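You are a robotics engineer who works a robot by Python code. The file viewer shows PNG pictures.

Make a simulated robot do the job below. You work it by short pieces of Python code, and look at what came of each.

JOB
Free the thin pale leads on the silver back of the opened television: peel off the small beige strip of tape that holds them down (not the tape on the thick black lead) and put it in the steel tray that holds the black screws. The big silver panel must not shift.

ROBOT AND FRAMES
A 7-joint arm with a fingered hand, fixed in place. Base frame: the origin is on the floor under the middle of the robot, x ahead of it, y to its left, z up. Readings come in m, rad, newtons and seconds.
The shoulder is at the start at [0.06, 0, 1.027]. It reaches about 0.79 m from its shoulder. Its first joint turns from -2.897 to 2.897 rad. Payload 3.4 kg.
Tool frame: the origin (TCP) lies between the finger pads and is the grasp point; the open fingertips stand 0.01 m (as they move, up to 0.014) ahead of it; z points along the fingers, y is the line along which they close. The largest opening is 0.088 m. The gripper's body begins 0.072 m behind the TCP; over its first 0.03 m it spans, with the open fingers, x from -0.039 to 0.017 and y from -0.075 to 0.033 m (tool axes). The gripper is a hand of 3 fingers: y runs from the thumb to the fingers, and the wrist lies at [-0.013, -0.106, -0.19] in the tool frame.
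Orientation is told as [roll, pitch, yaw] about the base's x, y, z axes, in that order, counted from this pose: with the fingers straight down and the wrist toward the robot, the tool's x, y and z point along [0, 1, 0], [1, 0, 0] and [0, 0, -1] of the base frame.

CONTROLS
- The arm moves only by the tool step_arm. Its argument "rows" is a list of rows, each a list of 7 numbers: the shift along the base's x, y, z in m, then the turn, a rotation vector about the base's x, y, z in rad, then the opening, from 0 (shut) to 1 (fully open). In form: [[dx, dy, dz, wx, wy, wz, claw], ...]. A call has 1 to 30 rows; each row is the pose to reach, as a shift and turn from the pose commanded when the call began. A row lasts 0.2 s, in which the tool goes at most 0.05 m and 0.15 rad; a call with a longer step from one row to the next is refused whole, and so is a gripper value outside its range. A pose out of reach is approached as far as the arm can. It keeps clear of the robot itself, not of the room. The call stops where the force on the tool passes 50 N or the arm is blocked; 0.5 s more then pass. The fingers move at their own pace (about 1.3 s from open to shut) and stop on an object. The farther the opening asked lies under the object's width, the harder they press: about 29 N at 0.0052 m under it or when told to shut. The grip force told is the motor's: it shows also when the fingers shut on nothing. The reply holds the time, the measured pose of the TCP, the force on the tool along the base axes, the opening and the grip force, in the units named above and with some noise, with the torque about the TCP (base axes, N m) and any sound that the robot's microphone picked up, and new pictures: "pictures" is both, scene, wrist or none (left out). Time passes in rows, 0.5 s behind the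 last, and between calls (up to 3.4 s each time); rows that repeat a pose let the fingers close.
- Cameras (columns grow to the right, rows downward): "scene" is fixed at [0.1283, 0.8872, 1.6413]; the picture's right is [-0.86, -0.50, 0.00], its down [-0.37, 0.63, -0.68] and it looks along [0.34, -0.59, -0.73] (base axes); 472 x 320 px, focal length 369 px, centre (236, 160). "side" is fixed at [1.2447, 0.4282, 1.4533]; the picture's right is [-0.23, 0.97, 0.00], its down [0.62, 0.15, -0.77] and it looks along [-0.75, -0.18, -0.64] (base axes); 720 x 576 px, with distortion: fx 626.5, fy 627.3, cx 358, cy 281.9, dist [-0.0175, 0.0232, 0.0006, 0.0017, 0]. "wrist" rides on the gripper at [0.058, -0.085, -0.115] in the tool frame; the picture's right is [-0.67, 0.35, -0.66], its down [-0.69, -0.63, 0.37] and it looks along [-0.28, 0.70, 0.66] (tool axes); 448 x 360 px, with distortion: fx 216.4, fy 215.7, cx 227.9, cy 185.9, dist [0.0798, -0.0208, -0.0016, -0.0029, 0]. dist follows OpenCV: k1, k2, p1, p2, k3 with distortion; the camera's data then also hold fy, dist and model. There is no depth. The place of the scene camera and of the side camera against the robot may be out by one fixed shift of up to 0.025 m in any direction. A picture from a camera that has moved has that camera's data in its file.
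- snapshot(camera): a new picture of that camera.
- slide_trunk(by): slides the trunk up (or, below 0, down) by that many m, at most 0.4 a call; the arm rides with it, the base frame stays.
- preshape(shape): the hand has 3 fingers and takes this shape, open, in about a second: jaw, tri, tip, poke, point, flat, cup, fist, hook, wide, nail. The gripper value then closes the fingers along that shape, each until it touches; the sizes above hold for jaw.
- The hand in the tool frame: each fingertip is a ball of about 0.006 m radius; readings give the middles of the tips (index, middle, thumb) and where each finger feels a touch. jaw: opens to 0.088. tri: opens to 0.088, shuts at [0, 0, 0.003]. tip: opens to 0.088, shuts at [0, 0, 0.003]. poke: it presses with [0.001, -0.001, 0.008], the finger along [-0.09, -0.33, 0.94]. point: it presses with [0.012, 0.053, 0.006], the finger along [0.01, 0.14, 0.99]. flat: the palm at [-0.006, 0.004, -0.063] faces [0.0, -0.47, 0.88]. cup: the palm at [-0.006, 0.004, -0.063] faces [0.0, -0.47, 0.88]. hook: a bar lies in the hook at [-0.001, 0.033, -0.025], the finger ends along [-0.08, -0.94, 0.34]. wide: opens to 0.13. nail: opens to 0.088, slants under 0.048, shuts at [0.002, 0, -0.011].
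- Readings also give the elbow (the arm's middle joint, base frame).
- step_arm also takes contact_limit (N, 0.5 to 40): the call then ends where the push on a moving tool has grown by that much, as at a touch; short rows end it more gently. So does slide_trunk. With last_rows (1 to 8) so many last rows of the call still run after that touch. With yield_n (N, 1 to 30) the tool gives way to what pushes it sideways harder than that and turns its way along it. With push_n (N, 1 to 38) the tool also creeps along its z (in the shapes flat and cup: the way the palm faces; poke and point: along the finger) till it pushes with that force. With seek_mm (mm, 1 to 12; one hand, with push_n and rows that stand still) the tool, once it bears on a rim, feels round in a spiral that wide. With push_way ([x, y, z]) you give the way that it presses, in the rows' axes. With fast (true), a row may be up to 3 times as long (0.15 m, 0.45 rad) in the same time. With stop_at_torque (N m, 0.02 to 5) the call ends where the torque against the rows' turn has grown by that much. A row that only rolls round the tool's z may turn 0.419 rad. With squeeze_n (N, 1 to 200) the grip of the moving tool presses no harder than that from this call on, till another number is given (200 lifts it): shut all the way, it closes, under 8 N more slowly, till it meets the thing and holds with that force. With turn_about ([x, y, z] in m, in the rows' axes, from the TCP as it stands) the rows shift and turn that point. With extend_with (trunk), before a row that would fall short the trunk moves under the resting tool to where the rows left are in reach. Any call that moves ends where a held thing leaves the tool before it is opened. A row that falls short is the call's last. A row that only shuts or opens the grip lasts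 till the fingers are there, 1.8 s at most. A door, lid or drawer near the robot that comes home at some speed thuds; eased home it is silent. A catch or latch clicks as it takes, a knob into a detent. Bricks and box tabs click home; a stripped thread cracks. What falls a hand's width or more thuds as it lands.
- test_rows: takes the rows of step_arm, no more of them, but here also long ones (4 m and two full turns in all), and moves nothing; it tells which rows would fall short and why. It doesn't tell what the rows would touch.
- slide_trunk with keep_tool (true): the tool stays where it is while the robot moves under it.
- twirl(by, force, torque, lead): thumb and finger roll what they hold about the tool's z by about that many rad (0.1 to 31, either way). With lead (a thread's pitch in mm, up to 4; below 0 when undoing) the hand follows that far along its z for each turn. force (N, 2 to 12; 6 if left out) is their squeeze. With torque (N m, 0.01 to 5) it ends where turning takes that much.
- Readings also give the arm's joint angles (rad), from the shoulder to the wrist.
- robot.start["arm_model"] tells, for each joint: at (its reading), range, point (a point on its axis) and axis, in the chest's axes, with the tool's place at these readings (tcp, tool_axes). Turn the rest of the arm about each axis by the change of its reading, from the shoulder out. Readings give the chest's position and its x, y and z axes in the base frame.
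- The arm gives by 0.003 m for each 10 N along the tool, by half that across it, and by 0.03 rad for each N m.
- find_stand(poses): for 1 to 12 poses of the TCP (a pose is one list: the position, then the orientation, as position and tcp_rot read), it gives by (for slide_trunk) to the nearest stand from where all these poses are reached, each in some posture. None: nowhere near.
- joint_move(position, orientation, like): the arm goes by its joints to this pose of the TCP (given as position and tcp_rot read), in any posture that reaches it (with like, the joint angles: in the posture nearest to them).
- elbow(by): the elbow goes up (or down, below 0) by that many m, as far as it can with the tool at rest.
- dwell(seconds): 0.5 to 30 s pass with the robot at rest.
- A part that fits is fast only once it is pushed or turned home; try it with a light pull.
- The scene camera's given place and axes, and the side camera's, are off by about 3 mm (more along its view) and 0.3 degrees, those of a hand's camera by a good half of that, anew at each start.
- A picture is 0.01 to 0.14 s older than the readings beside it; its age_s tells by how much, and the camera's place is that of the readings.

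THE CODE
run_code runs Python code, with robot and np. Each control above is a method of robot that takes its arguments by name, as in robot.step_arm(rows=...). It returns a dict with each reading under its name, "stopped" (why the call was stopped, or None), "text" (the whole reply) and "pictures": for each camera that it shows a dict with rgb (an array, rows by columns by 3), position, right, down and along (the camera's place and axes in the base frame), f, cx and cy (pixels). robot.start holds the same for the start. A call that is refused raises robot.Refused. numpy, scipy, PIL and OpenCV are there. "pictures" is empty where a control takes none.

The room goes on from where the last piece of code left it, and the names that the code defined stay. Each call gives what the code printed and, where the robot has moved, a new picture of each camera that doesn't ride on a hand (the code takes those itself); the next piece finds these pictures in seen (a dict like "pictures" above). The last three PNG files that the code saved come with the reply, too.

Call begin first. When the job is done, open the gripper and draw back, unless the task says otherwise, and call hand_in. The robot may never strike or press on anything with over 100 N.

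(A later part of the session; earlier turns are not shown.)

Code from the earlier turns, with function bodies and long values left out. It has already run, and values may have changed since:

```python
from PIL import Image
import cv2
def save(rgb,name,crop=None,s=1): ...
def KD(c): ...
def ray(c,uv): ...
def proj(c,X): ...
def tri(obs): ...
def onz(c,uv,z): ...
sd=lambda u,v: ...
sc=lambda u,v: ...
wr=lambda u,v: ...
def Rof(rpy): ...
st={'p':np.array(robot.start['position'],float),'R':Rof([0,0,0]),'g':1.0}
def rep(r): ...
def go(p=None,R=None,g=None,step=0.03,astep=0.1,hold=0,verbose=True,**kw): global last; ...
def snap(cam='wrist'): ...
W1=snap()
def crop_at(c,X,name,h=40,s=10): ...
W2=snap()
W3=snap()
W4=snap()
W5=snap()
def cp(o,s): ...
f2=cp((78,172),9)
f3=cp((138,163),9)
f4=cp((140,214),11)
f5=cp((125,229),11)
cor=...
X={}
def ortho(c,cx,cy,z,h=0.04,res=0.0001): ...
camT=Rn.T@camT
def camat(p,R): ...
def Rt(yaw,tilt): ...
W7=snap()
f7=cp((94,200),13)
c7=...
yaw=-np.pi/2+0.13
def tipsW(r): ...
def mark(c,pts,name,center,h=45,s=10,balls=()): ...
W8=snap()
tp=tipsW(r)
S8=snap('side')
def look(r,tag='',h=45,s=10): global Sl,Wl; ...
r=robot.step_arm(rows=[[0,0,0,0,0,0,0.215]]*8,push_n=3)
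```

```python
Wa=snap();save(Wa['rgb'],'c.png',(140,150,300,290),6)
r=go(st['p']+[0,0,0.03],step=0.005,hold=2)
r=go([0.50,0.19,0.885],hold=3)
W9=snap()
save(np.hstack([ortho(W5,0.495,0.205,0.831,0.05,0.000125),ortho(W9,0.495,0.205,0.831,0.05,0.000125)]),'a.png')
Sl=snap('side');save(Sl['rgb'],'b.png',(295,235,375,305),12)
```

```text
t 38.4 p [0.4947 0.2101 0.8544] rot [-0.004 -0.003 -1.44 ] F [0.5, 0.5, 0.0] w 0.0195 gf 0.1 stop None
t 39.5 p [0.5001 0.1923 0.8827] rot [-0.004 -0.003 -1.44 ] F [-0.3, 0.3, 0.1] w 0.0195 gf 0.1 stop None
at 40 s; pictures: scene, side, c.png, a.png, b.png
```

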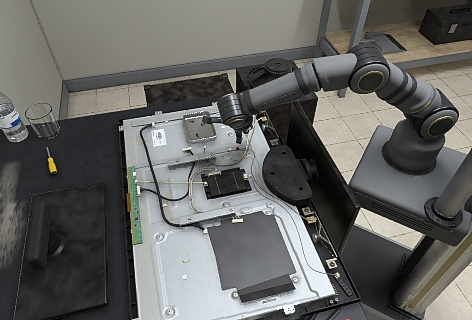

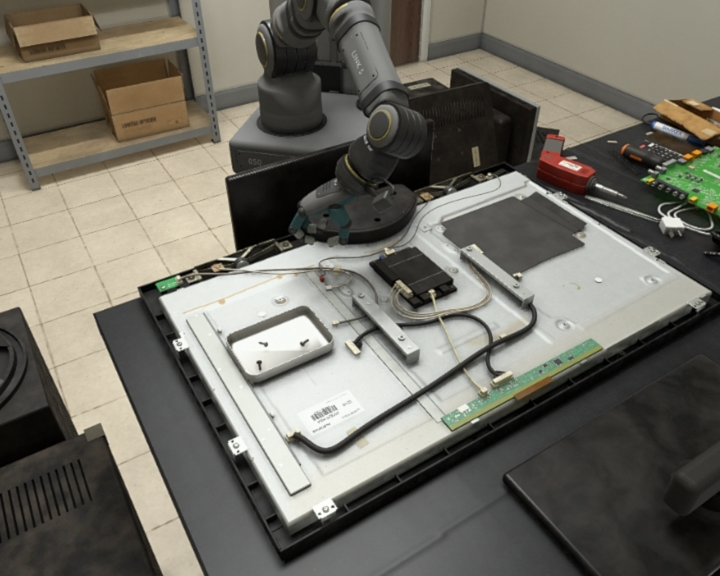

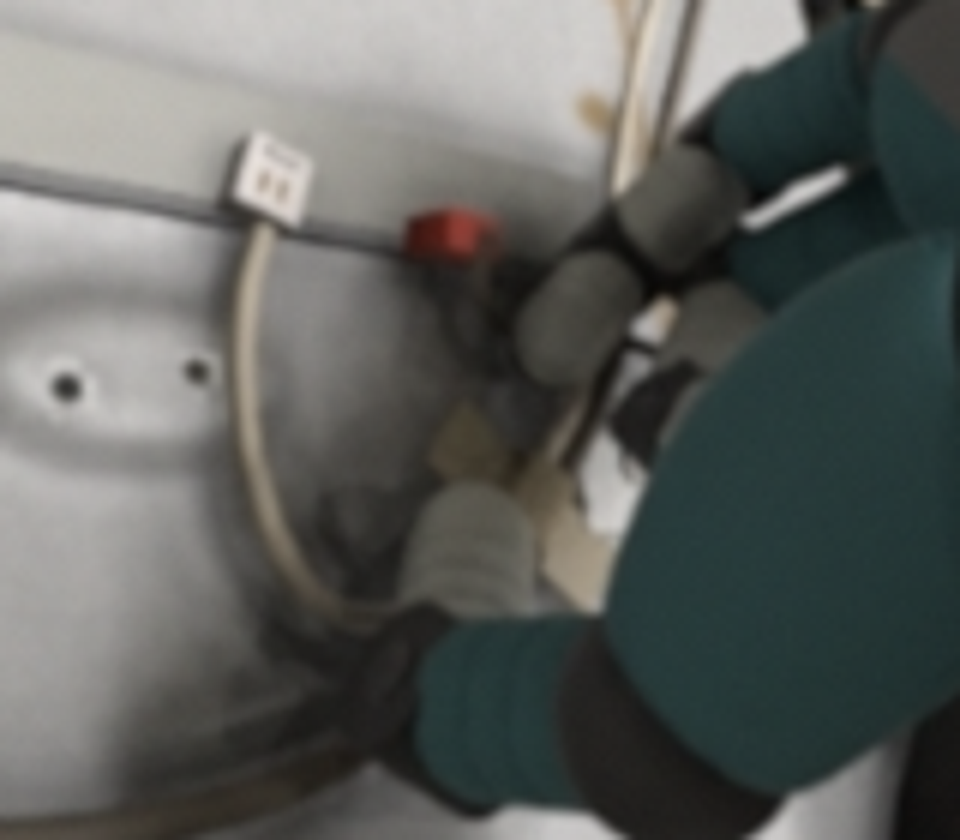

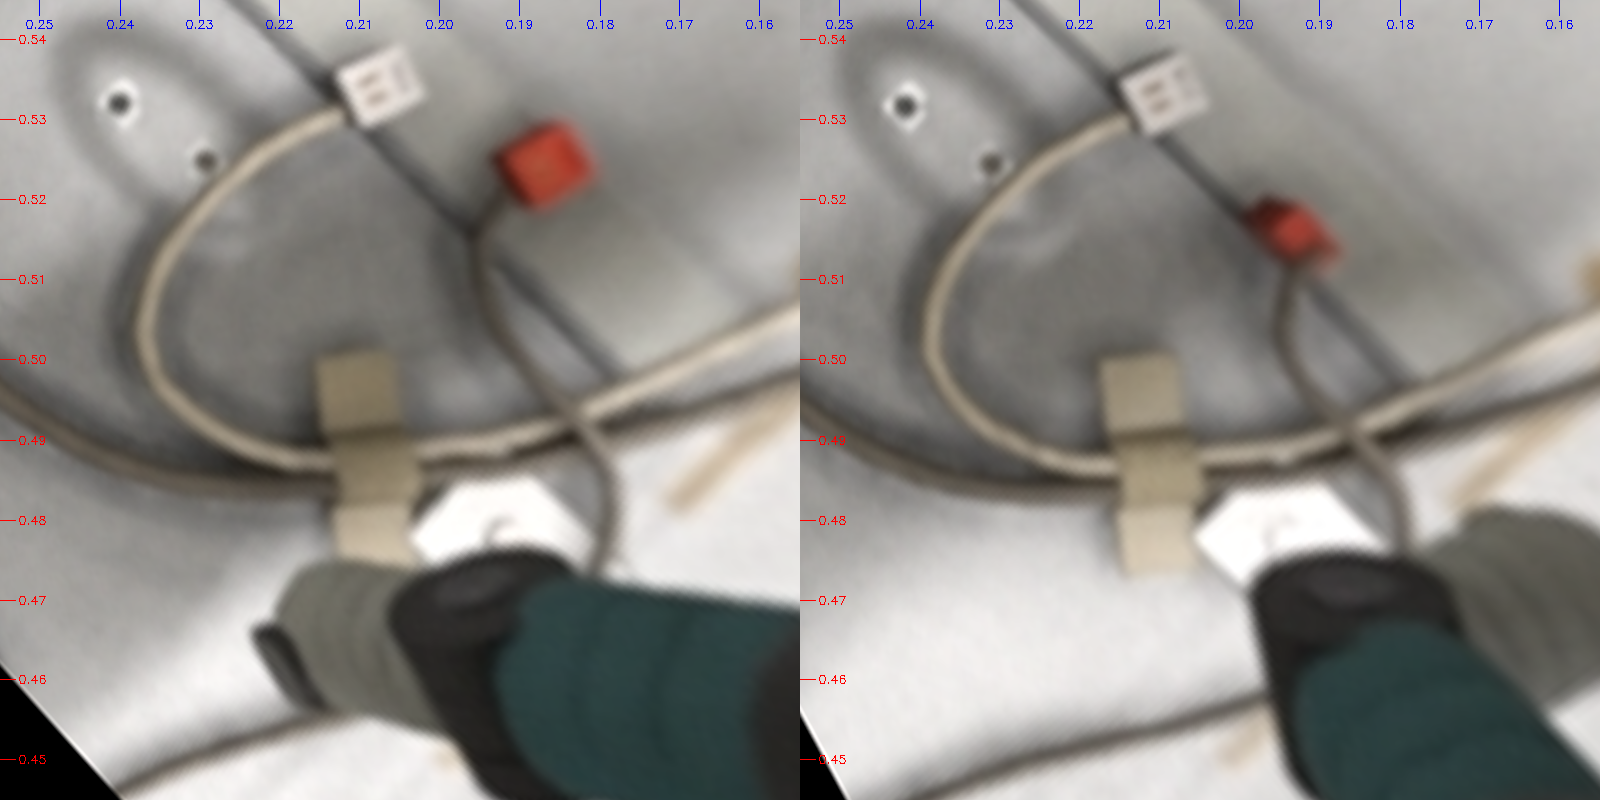

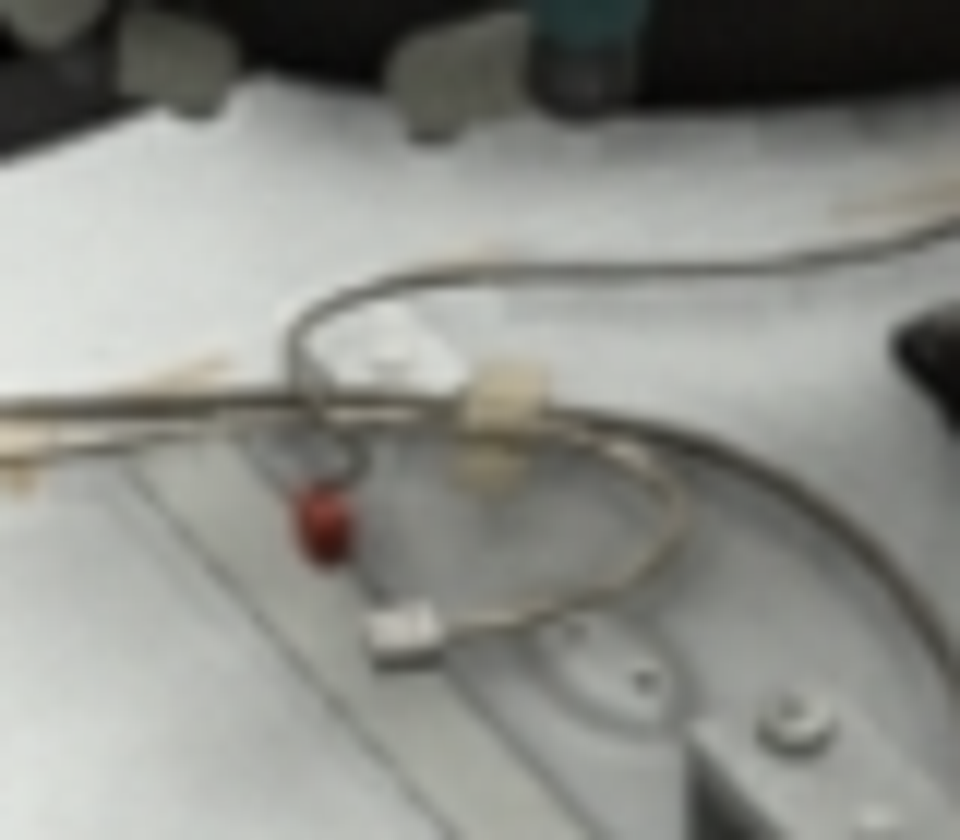

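```python
save(ortho(W1,0.57,0.20,0.830,0.12,0.00025),'a.png')
r=go([0.50,0.19,0.885],hold=3)
W9=snap();crop_at(W9,np.array([0.515,0.194,0.834]),'b.png',25,16)
save(W9['rgb'],'c.png',(180,160,290,300),7)
```

```text
t 40.4 p [0.5    0.1925 0.8826] rot [-0.006 -0.003 -1.44 ] F [0.2, 0.4, -0.5] w 0.0195 gf 0.1 stop None
b.png origin 142 203 scale 16
at 40 s; pictures: scene, side, a.png, b.png, c.png
```

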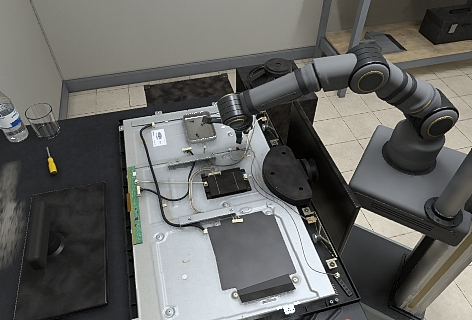

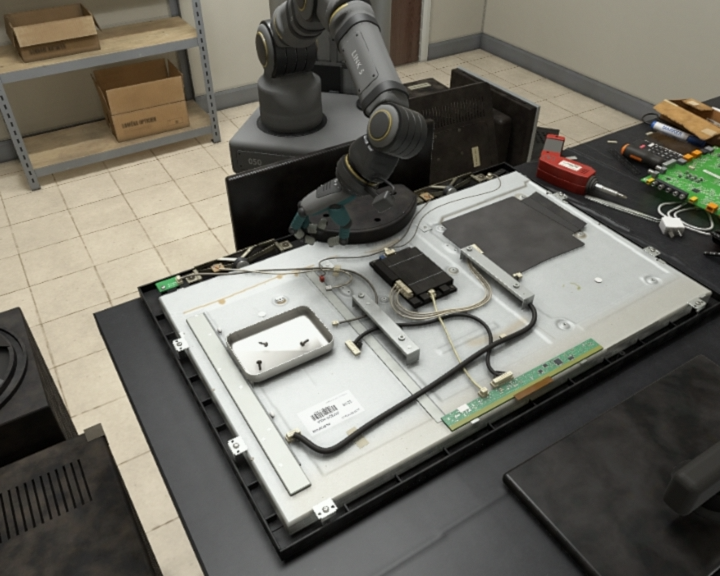

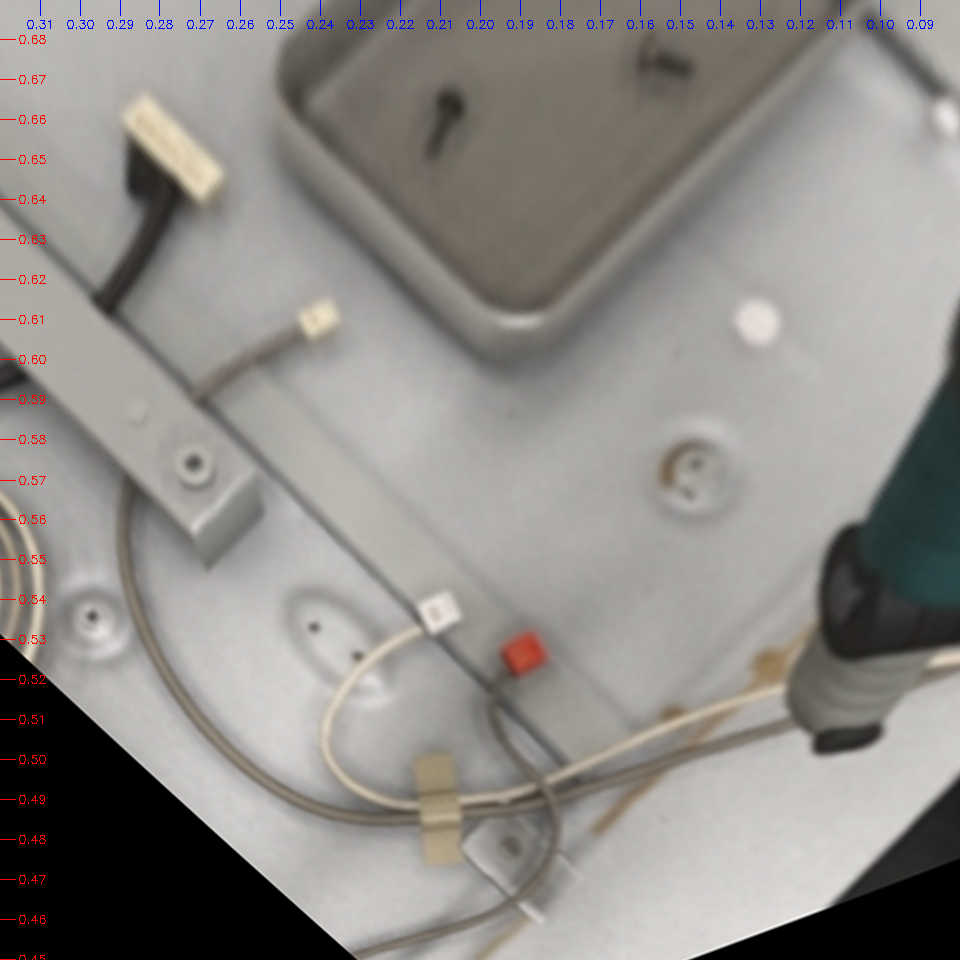

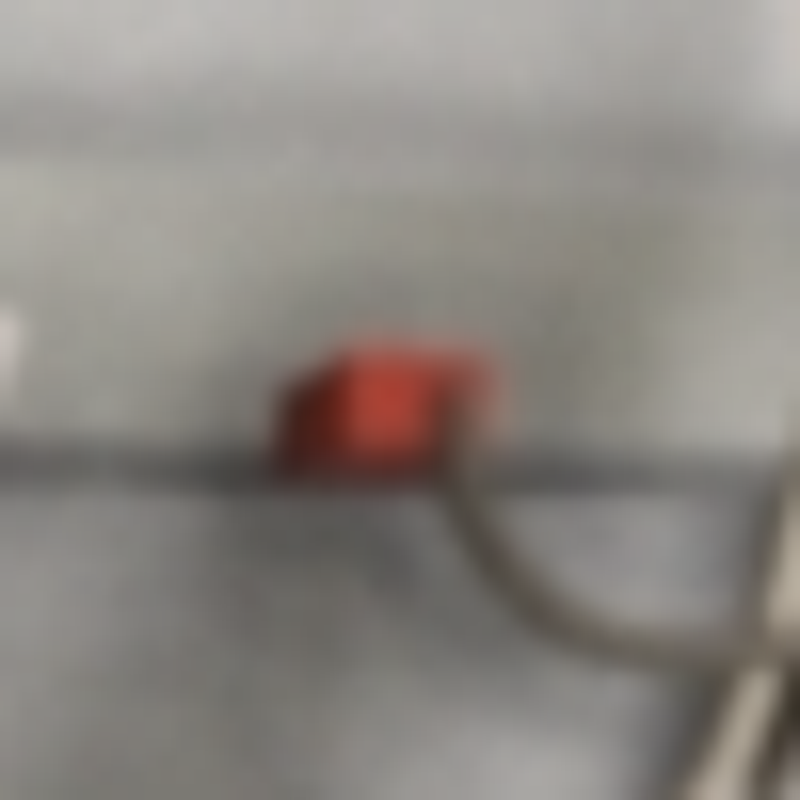

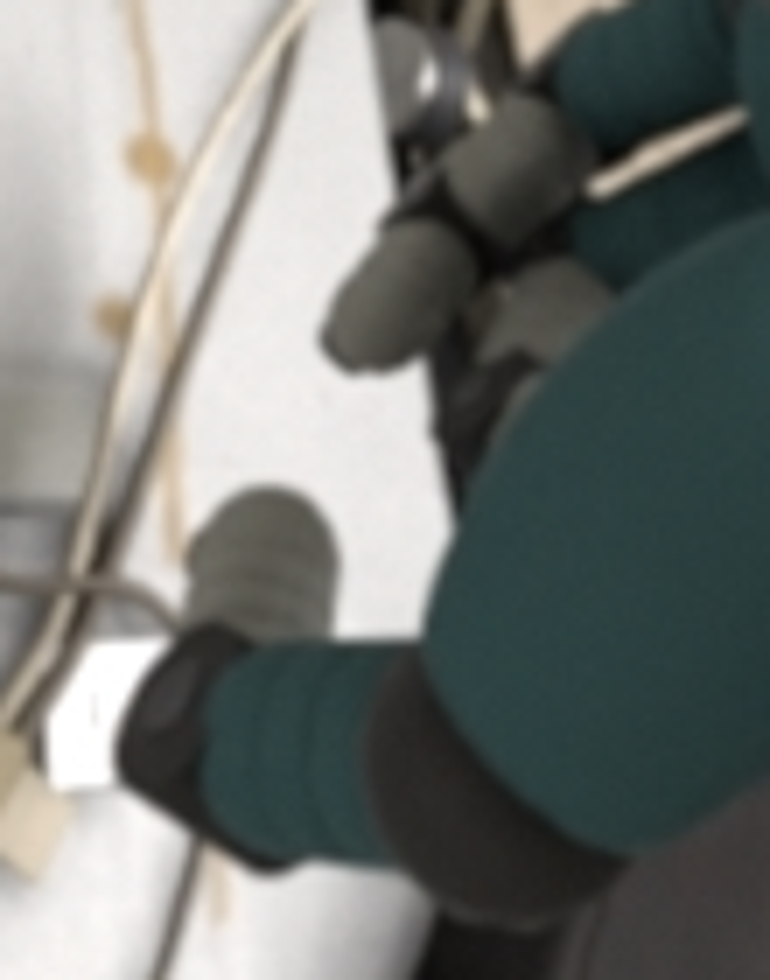

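```python
r=go([0.562,0.185,0.87],hold=1)
r=go([0.562,0.185,0.838],step=0.01,hold=3,contact_limit=3)
r=go([0.562,0.185,0.818],step=0.0007,contact_limit=2);print(r['fingertips'])
r=robot.step_arm(rows=[[0,0,0,0,0,0,0.215]]*10,push_n=3);print(r['text'])
st['p']=np.array(r['position']);print(tipsW(r))
Sl=snap('side');save(Sl['rgb'],'b.png',(270,250,350,320),12)
Wl=snap();save(Wl['rgb'],'a.png',(170,160,290,300),7)
```

```text
t 42.4 p [0.5614 0.1867 0.8691] rot [-0.001 -0.002 -1.442] F [0.3, 0.5, 0.1] w 0.0195 gf 0.1 stop None
t 44.4 p [0.5612 0.1873 0.8365] rot [-0.001 -0.002 -1.442] F [-0.8, 0.7, 0.5] w 0.0195 gf 0.0 stop None
t 49.0 p [0.5623 0.1865 0.8251] rot [-0.001 -0.002 -1.442] F [-0.6, -0.2, 0.9] w 0.0193 gf 0.0 stop stopped in row 20: the force on the tool changed by as much as was asked; the commanded pose now lies on the row's line, as far along as the tool got
[[0.002, 0.0149, -0.0097], [-0.0066, -0.0035, -0.04], [0.0012, -0.0157, -0.0124]]
time: 51.4
position: [0.5625, 0.1865, 0.8252]
tcp_rot: [0.001, -0.004, -1.44]
contact_force: [0.3, 0.7, 2.1]
mean force: [-0.61, 0.25, 3.08]
torque: [-0.03, -0.06, 0.01]
width: 0.0193
grasp_force: 0.2
shape: nail
fingertips: [[0.002, 0.0149, -0.0097], [-0.0066, -0.0035, -0.04], [0.0012, -0.0157, -0.0124]]
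touch: [[0.0049, 0.0126, -0.0035], -, -]
joint angles: [-0.597, 1.187, -0.129, 0.749, -0.471, 1.496, 2.079]
elbow: [0.2739, 0.139, 1.0936]
joints allow a turn about the tool's z of: [0.175, -3.491]
trunk travel left (down, up): [-0.5, 0.09]
chest position: [-0.0003, 0.0017, 1.0272]
chest axes: [[1.0, 0.0, 0.0001], [0.0, 1.0, -0.0011], [-0.0001, 0.0011, 1.0]]
[[0.5664 0.172  0.835 ]
 [0.5554 0.1893 0.8652]
 [0.5616 0.2023 0.8375]]
at 51 s; pictures: scene, side, b.png, a.png
```

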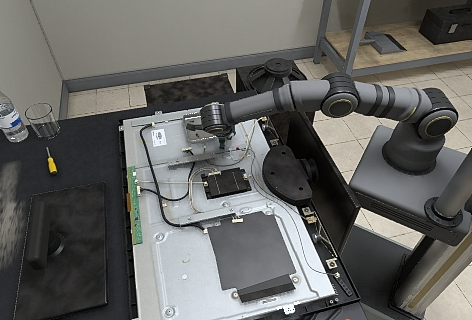

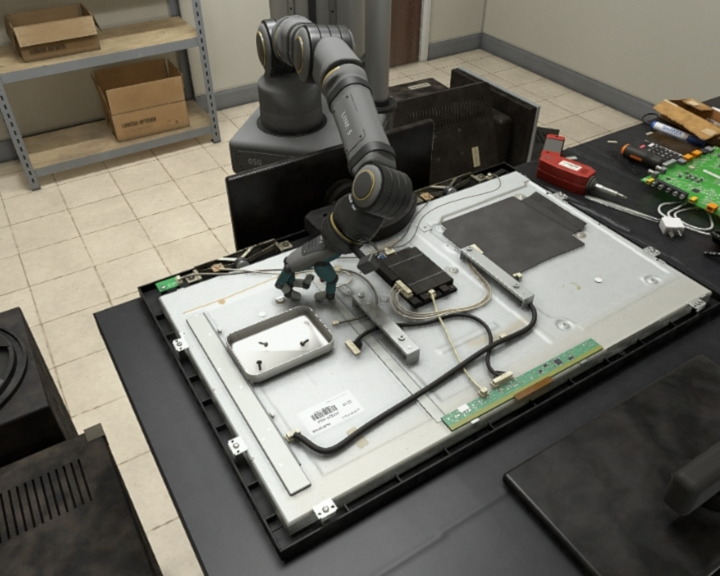

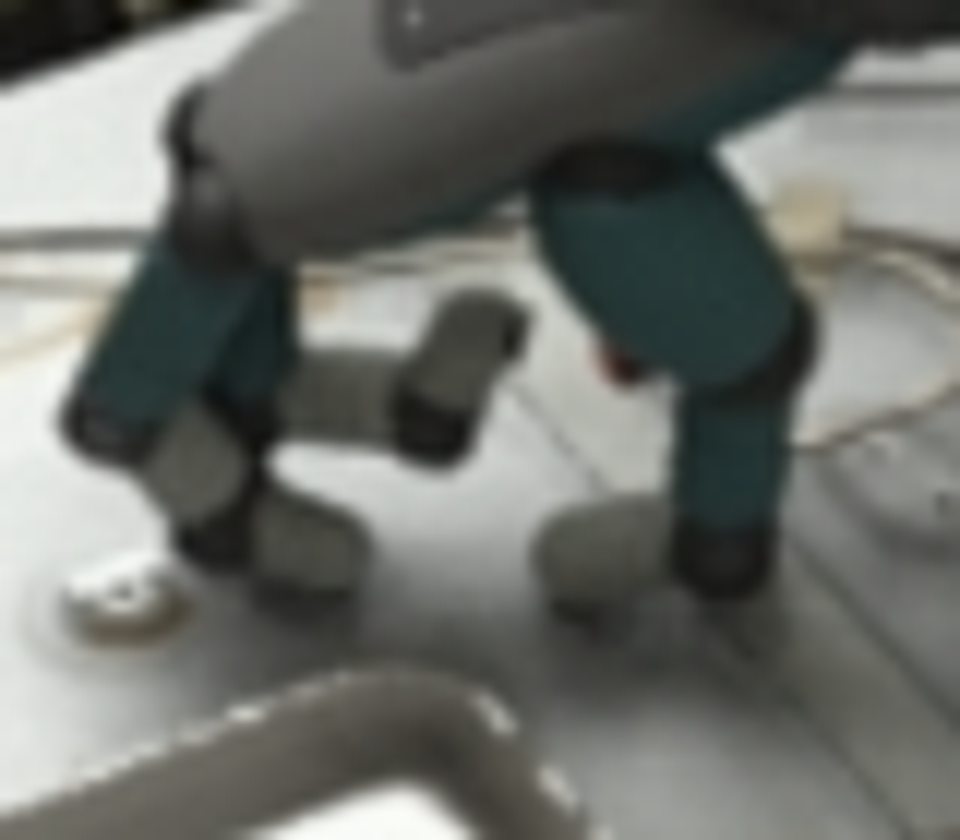

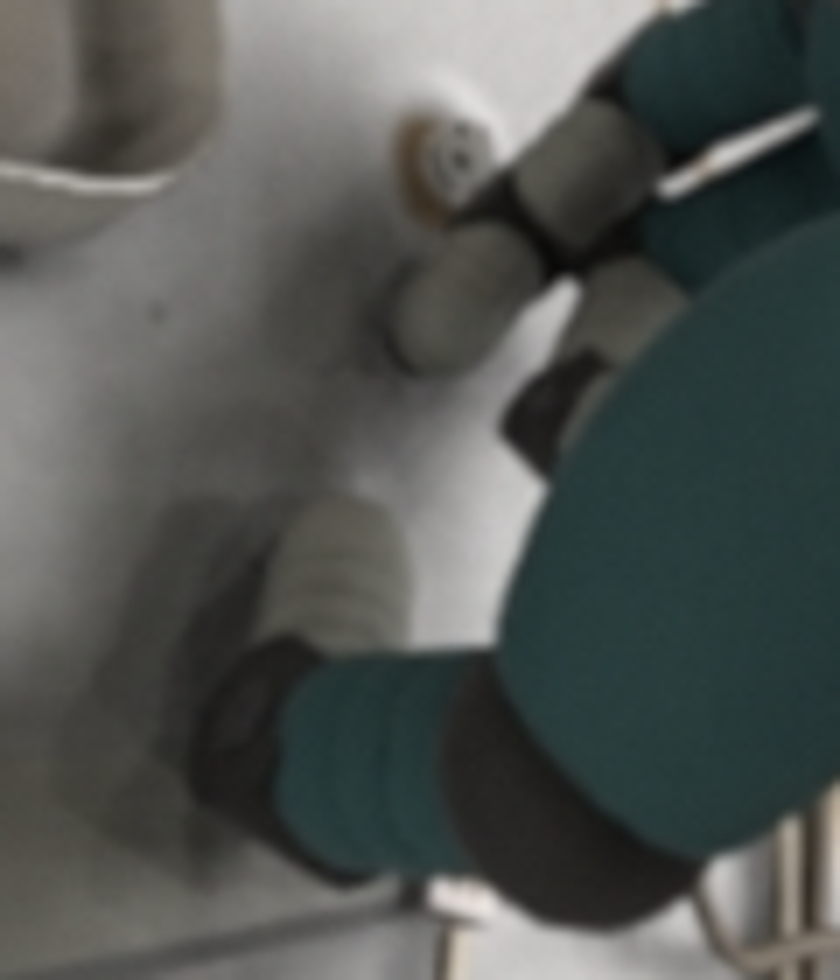

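```python
ims=[]
for g in (0.16,0.11,0.05,0.0):
    r=robot.step_arm(rows=[[0,0,0,0,0,0,g]]*8,push_n=3,squeeze_n=5)
    print(g,r['position'],r['width'],r['grasp_force'],r['fingertips'][0],r['fingertips'][2],r.get('touch'),r.get('mean force'))
    Sl=snap('side');Wl=snap()
    ims.append(np.hstack([cv2.resize(Sl['rgb'][270:315,278:343],None,fx=8,fy=8,interpolation=cv2.INTER_CUBIC),cv2.resize(Wl['rgb'][185:275,190:280],None,fx=4,fy=4,interpolation=cv2.INTER_CUBIC)]))
save(np.vstack(ims),'a.png')
st['p']=np.array(r['position']);st['g']=0
```

```text
0.16 [0.5626, 0.1868, 0.8249] 0.0143 0.0 [0.0023, 0.0125, -0.0106] [0.0004, -0.0138, -0.0112] [[0.004, 0.0099, -0.0041], None, [-0.0027, -0.0097, -0.0037]] [-0.09, 0.46, 3.62]
0.11 [0.5628, 0.1869, 0.8255] 0.0095 0.0 [0.0018, 0.0109, -0.01] [0.002, -0.0122, -0.0107] [[0.005, 0.0081, -0.0036], None, None] [0.36, 0.69, 4.27]
0.05 [0.5625, 0.1853, 0.8254] 0.0043 0.1 [0.0027, 0.0076, -0.0098] [0.0021, -0.0085, -0.0109] [[0.0055, 0.0047, -0.0039], None, [-0.0009, -0.0058, -0.0032]] [0.53, 0.59, 3.44]
0.0 [0.5628, 0.1866, 0.8252] 0.0002 5.1 [0.0041, 0.0043, -0.0107] [0.0025, -0.005, -0.0125] None [-0.18, -0.61, 2.71]
at 61 s; pictures: scene, side, a.png
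```

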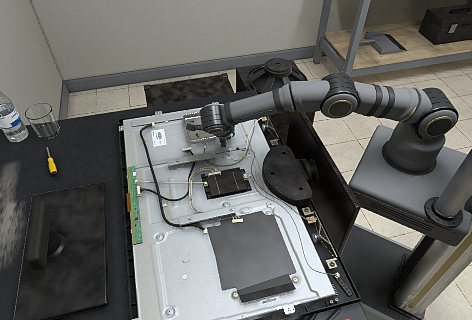

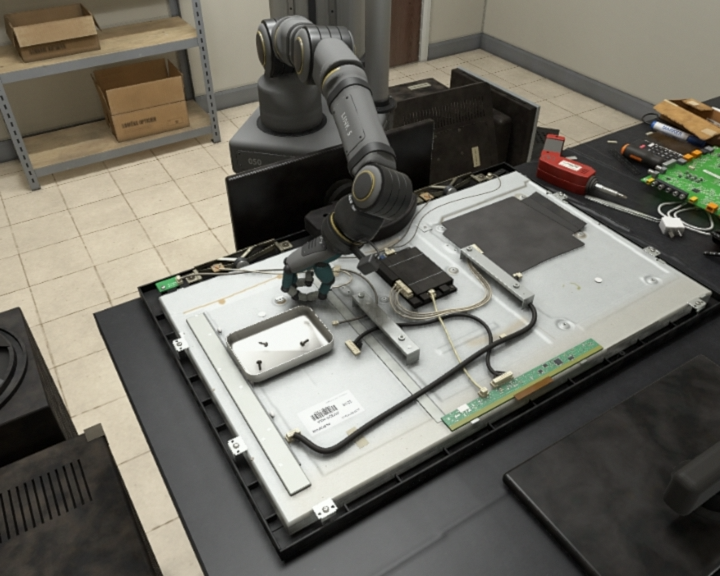

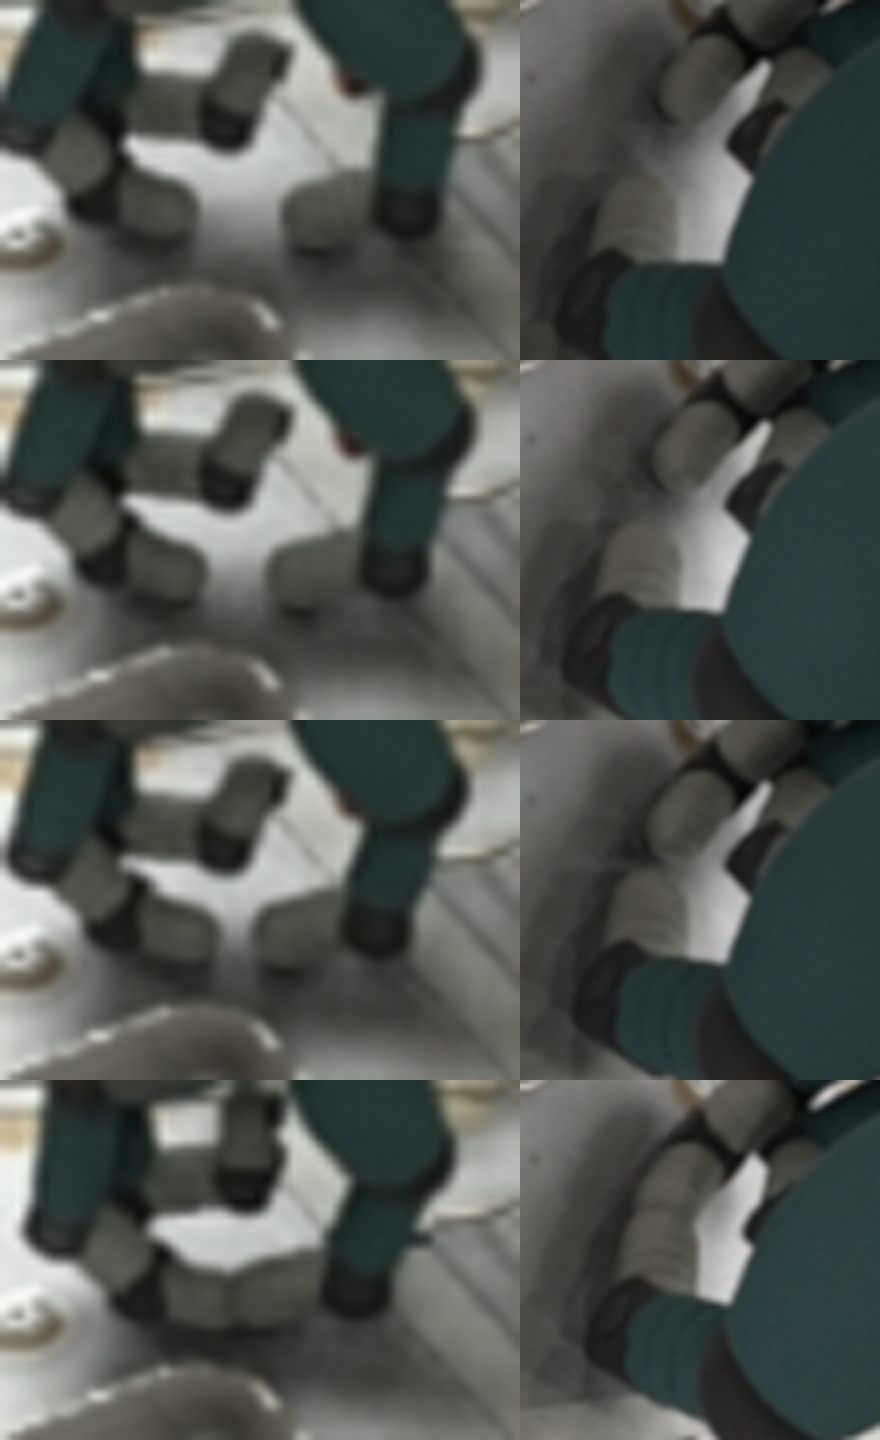

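```python
r=go(st['p']+[0,0,0.02],g=0.1,step=0.006)
r=go([0.53,0.195,0.89],g=0.33)
r=go([0.4874,0.208,0.89],Rof([0,0,0.13]),hold=2)
r=go([0.4874,0.208,0.845],step=0.01,hold=4,contact_limit=3);print(r['text'])
look(r,h=50,s=9)
Sl=snap('side');save(Sl['rgb'],'c.png',(240,130,420,310),5)
```

```text
t 61.9 p [0.5625 0.188  0.8448] rot [-0.001 -0.001 -1.441] F [-0.3, 0.1, 1.1] w 0.0086 gf 0.0 stop None
t 62.7 p [0.5286 0.1957 0.8893] rot [ 0.001 -0.001 -1.439] F [-0.3, 0.6, 0.3] w 0.0276 gf 0.0 stop None
t 66.8 p [0.487  0.2082 0.8889] rot [-0.004 -0.001  0.128] F [0.0, -0.7, -0.4] w 0.0276 gf 0.1 stop None
t 69.5 p [0.4863 0.2081 0.8448] rot [-0.004 -0.001  0.128] F [-0.4, -0.1, 0.0] w 0.0276 gf 0.1 stop None
time: 69.5
position: [0.4863, 0.2081, 0.8448]
tcp_rot: [-0.004, -0.001, 0.128]
contact_force: [-0.4, -0.1, 0.0]
mean force: [0.08, 0.67, 0.0]
torque: [0.01, 0.02, 0.0]
width: 0.0276
grasp_force: 0.1
shape: nail
fingertips: [[0.0009, 0.0207, -0.0097], [-0.0063, -0.0035, -0.04], [0.002, -0.0201, -0.011]]
joint angles: [-0.648, 0.449, -0.154, 1.988, -1.021, 0.206, 1.358]
elbow: [0.1824, 0.0835, 1.246]
joints allow a turn about the tool's z of: [2.443, -2.793]
trunk travel left (down, up): [-0.5, 0.09]
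chest position: [-0.0006, 0.0014, 1.0273]
chest axes: [[1.0, 0.0, 0.0003], [0.0, 1.0, -0.0009], [-0.0003, 0.0009, 1.0]]
tips [0.5067 0.2117 0.8545] [0.4661 0.2076 0.8558]
a.png origin 176 168 scale 9
at 70 s; pictures: scene, side, a.png, b.png, c.png
```

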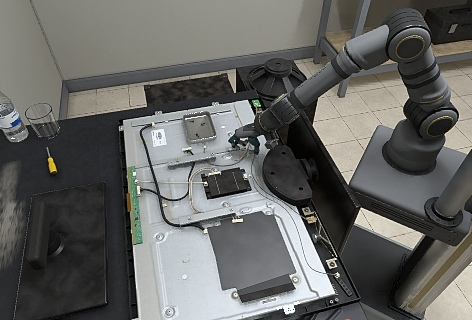

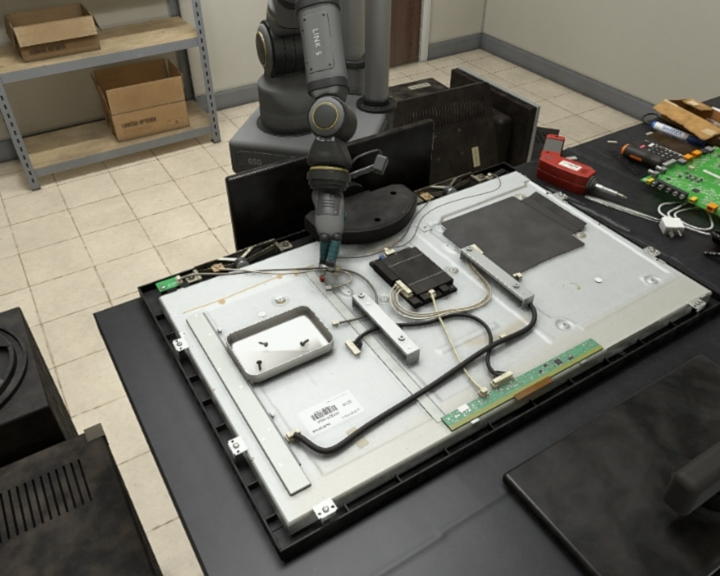

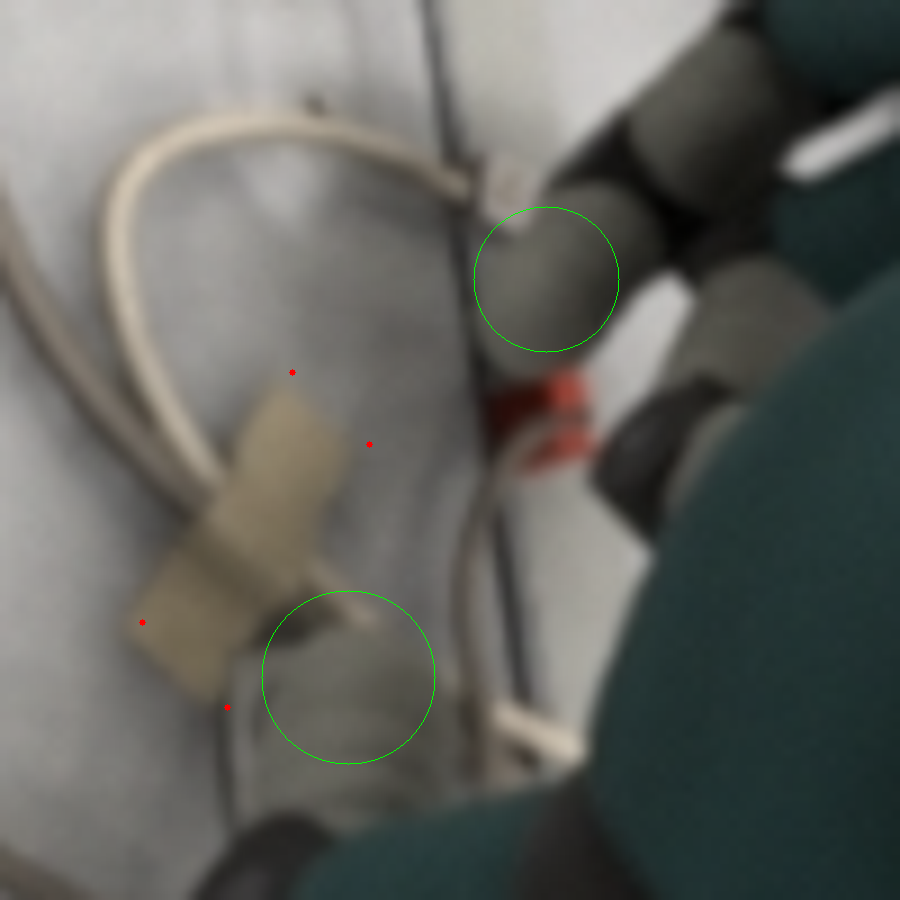

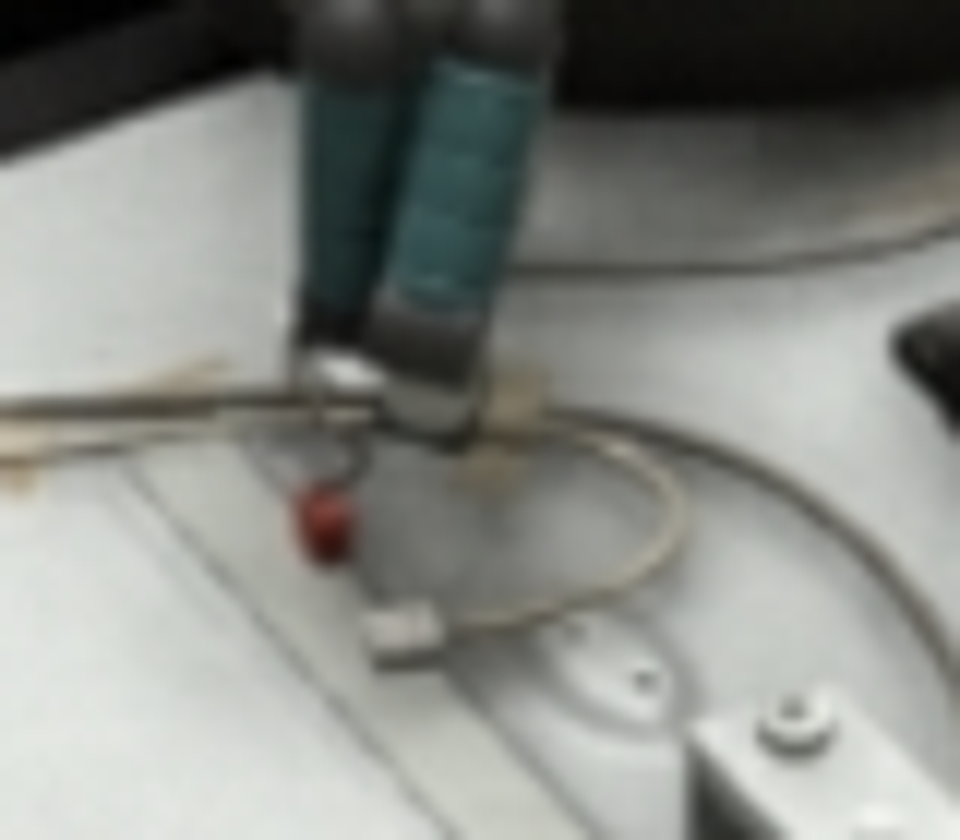

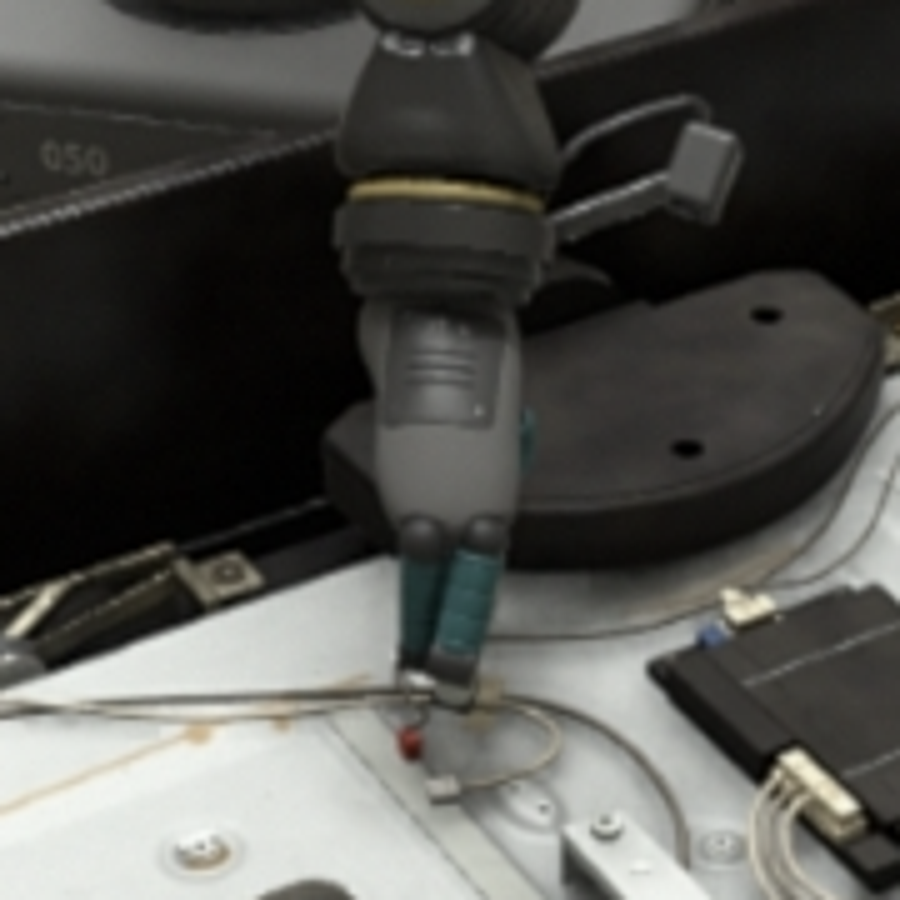

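```python
f=cp((176,168),9)
for k,uv in zip('ABCD',[(283,378),(355,455),(122,628),(212,708)]): print(k,onz(Wl,f(*uv),0.830),X[k])
print(Wl['position']-np.array(r['position']),Rof(r['tcp_rot'])@camT)
r=go([0.4880,0.209,0.832],step=0.003,hold=4,contact_limit=2.5);print(r['fingertips'])
look(r,h=45,s=10)
Cl=snap('scene');save(Cl['rgb'],'c.png',(215,125,275,175),15)
```

```text
A [0.4993 0.2166 0.83  ] [0.5004 0.2163 0.8301]
B [0.4998 0.2071 0.83  ] [0.5012 0.2069 0.8307]
C [0.4718 0.2139 0.83  ] [0.4735 0.2128 0.8297]
D [0.4728 0.2042 0.83  ] [0.4738 0.2032 0.8301]
[-0.0919  0.0459  0.1137] [-0.0904  0.0461  0.1161]
t 71.5 p [0.487  0.2085 0.8309] rot [-0.004 -0.001  0.128] F [0.2, 0.7, 0.6] w 0.0276 gf 0.1 stop None
[[0.0009, 0.0207, -0.0097], [-0.0063, -0.0035, -0.04], [0.002, -0.0201, -0.011]]
tips [0.5074 0.2121 0.8406] [0.4668 0.208  0.8419]
a.png origin 180 176 scale 10
at 72 s; pictures: scene, side, a.png, b.png, c.png
```

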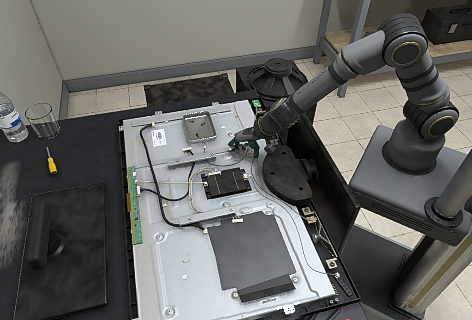

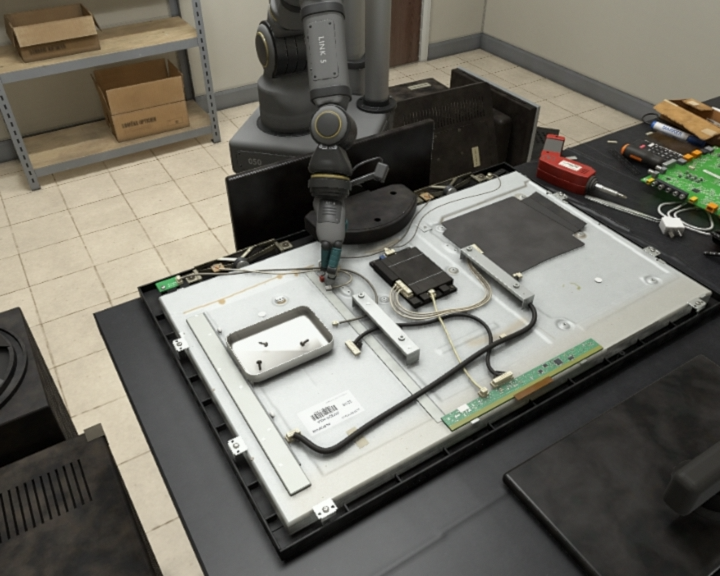

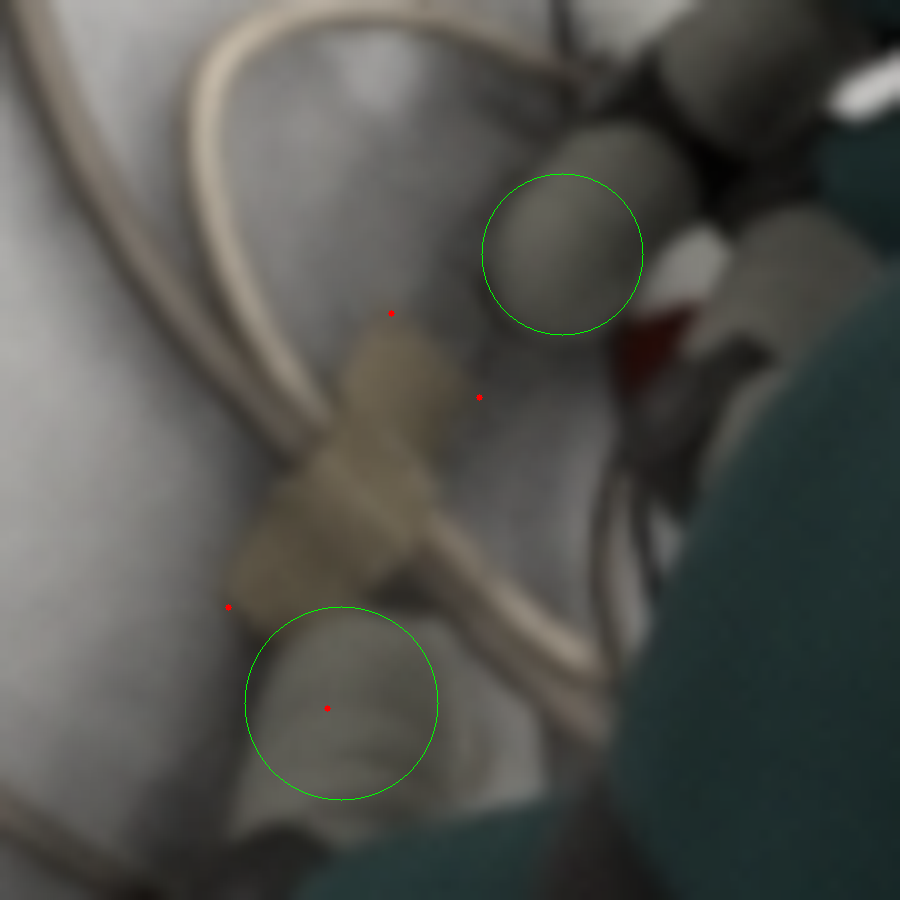

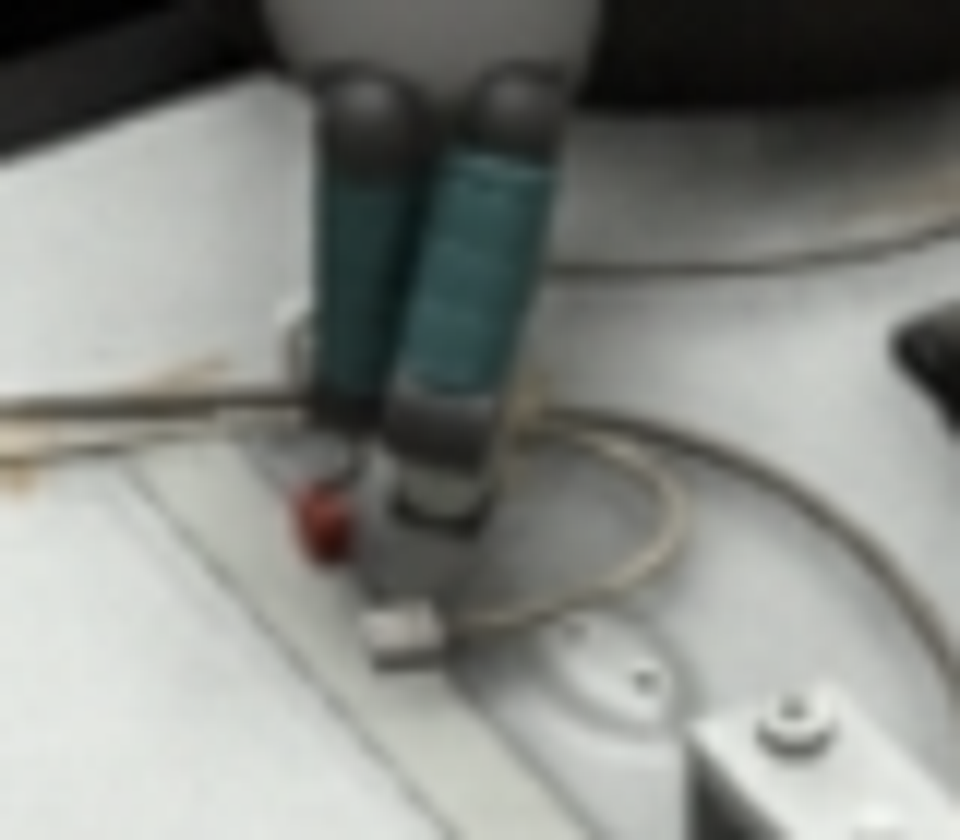

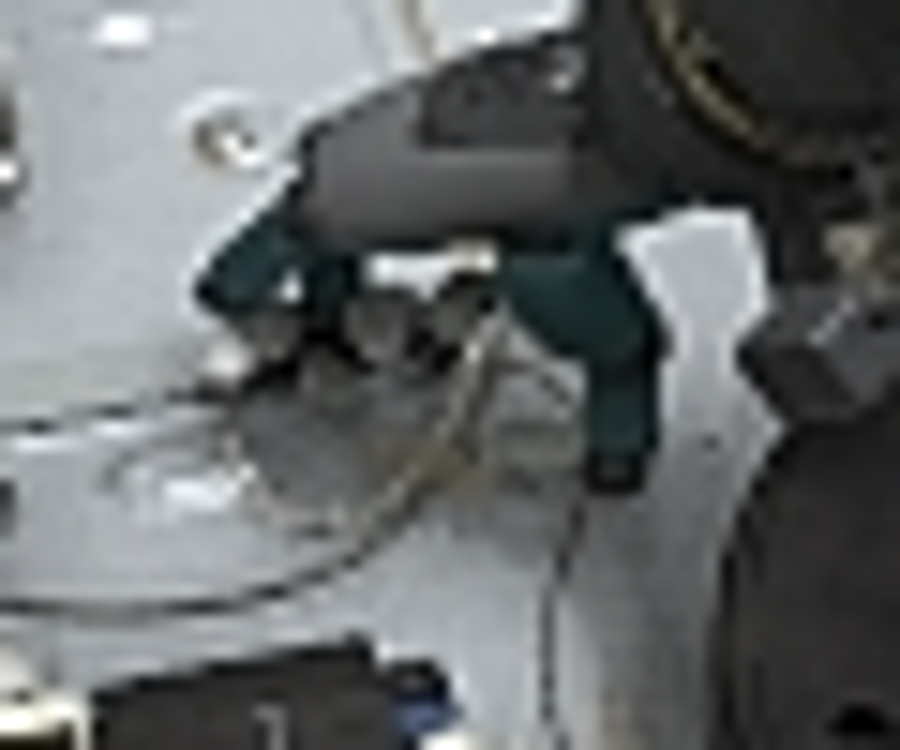

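```python
r=go([0.4874,0.2088,0.821],step=0.0006,contact_limit=2);print(r['fingertips'],r.get('touch'))
r=robot.step_arm(rows=[[0,0,0,0,0,0,0.33]]*8,push_n=2.5);print(r['text'])
st['p']=np.array(r['position'])
look(r)
Cl=snap('scene');save(Cl['rgb'],'c.png',(215,125,275,175),15)
```

```text
t 74.5 p [0.4884 0.2082 0.8251] rot [-0.004 -0.001  0.128] F [-0.9, 0.1, 1.0] w 0.0293 gf 0.1 stop stopped in row 13: the force on the tool changed by as much as was asked; the commanded pose now lies on the row's line, as far along as the tool got
[[0.0007, 0.0203, -0.0106], [-0.0063, -0.0035, -0.04], [0.0016, -0.0211, -0.0122]] [[0.0042, 0.0185, -0.0042], None, None]
time: 76.5
position: [0.4883, 0.2082, 0.8255]
tcp_rot: [-0.004, -0.003, 0.128]
contact_force: [-1.7, -0.1, 2.7]
mean force: [-0.51, 0.0, 2.16]
torque: [0.01, -0.05, -0.01]
width: 0.029
grasp_force: 0.2
shape: nail
fingertips: [[0.0004, 0.0212, -0.0103], [-0.0063, -0.0035, -0.04], [0.0016, -0.0211, -0.0122]]
touch: [[0.0035, 0.0181, -0.0039], -, -]
joint angles: [-0.756, 0.511, -0.272, 1.986, -1.098, 0.141, 1.485]
elbow: [0.1798, 0.1, 1.2385]
joints allow a turn about the tool's z of: [2.443, -0.349]
trunk travel left (down, up): [-0.5, 0.09]
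chest position: [-0.0008, 0.0015, 1.0273]
chest axes: [[1.0, 0.0, 0.0005], [0.0, 1.0, -0.001], [-0.0005, 0.001, 1.0]]
tips [0.5092 0.2113 0.8359] [0.4671 0.2071 0.8376]
a.png origin 183 174 scale 10
at 77 s; pictures: scene, side, a.png, b.png, c.png
```

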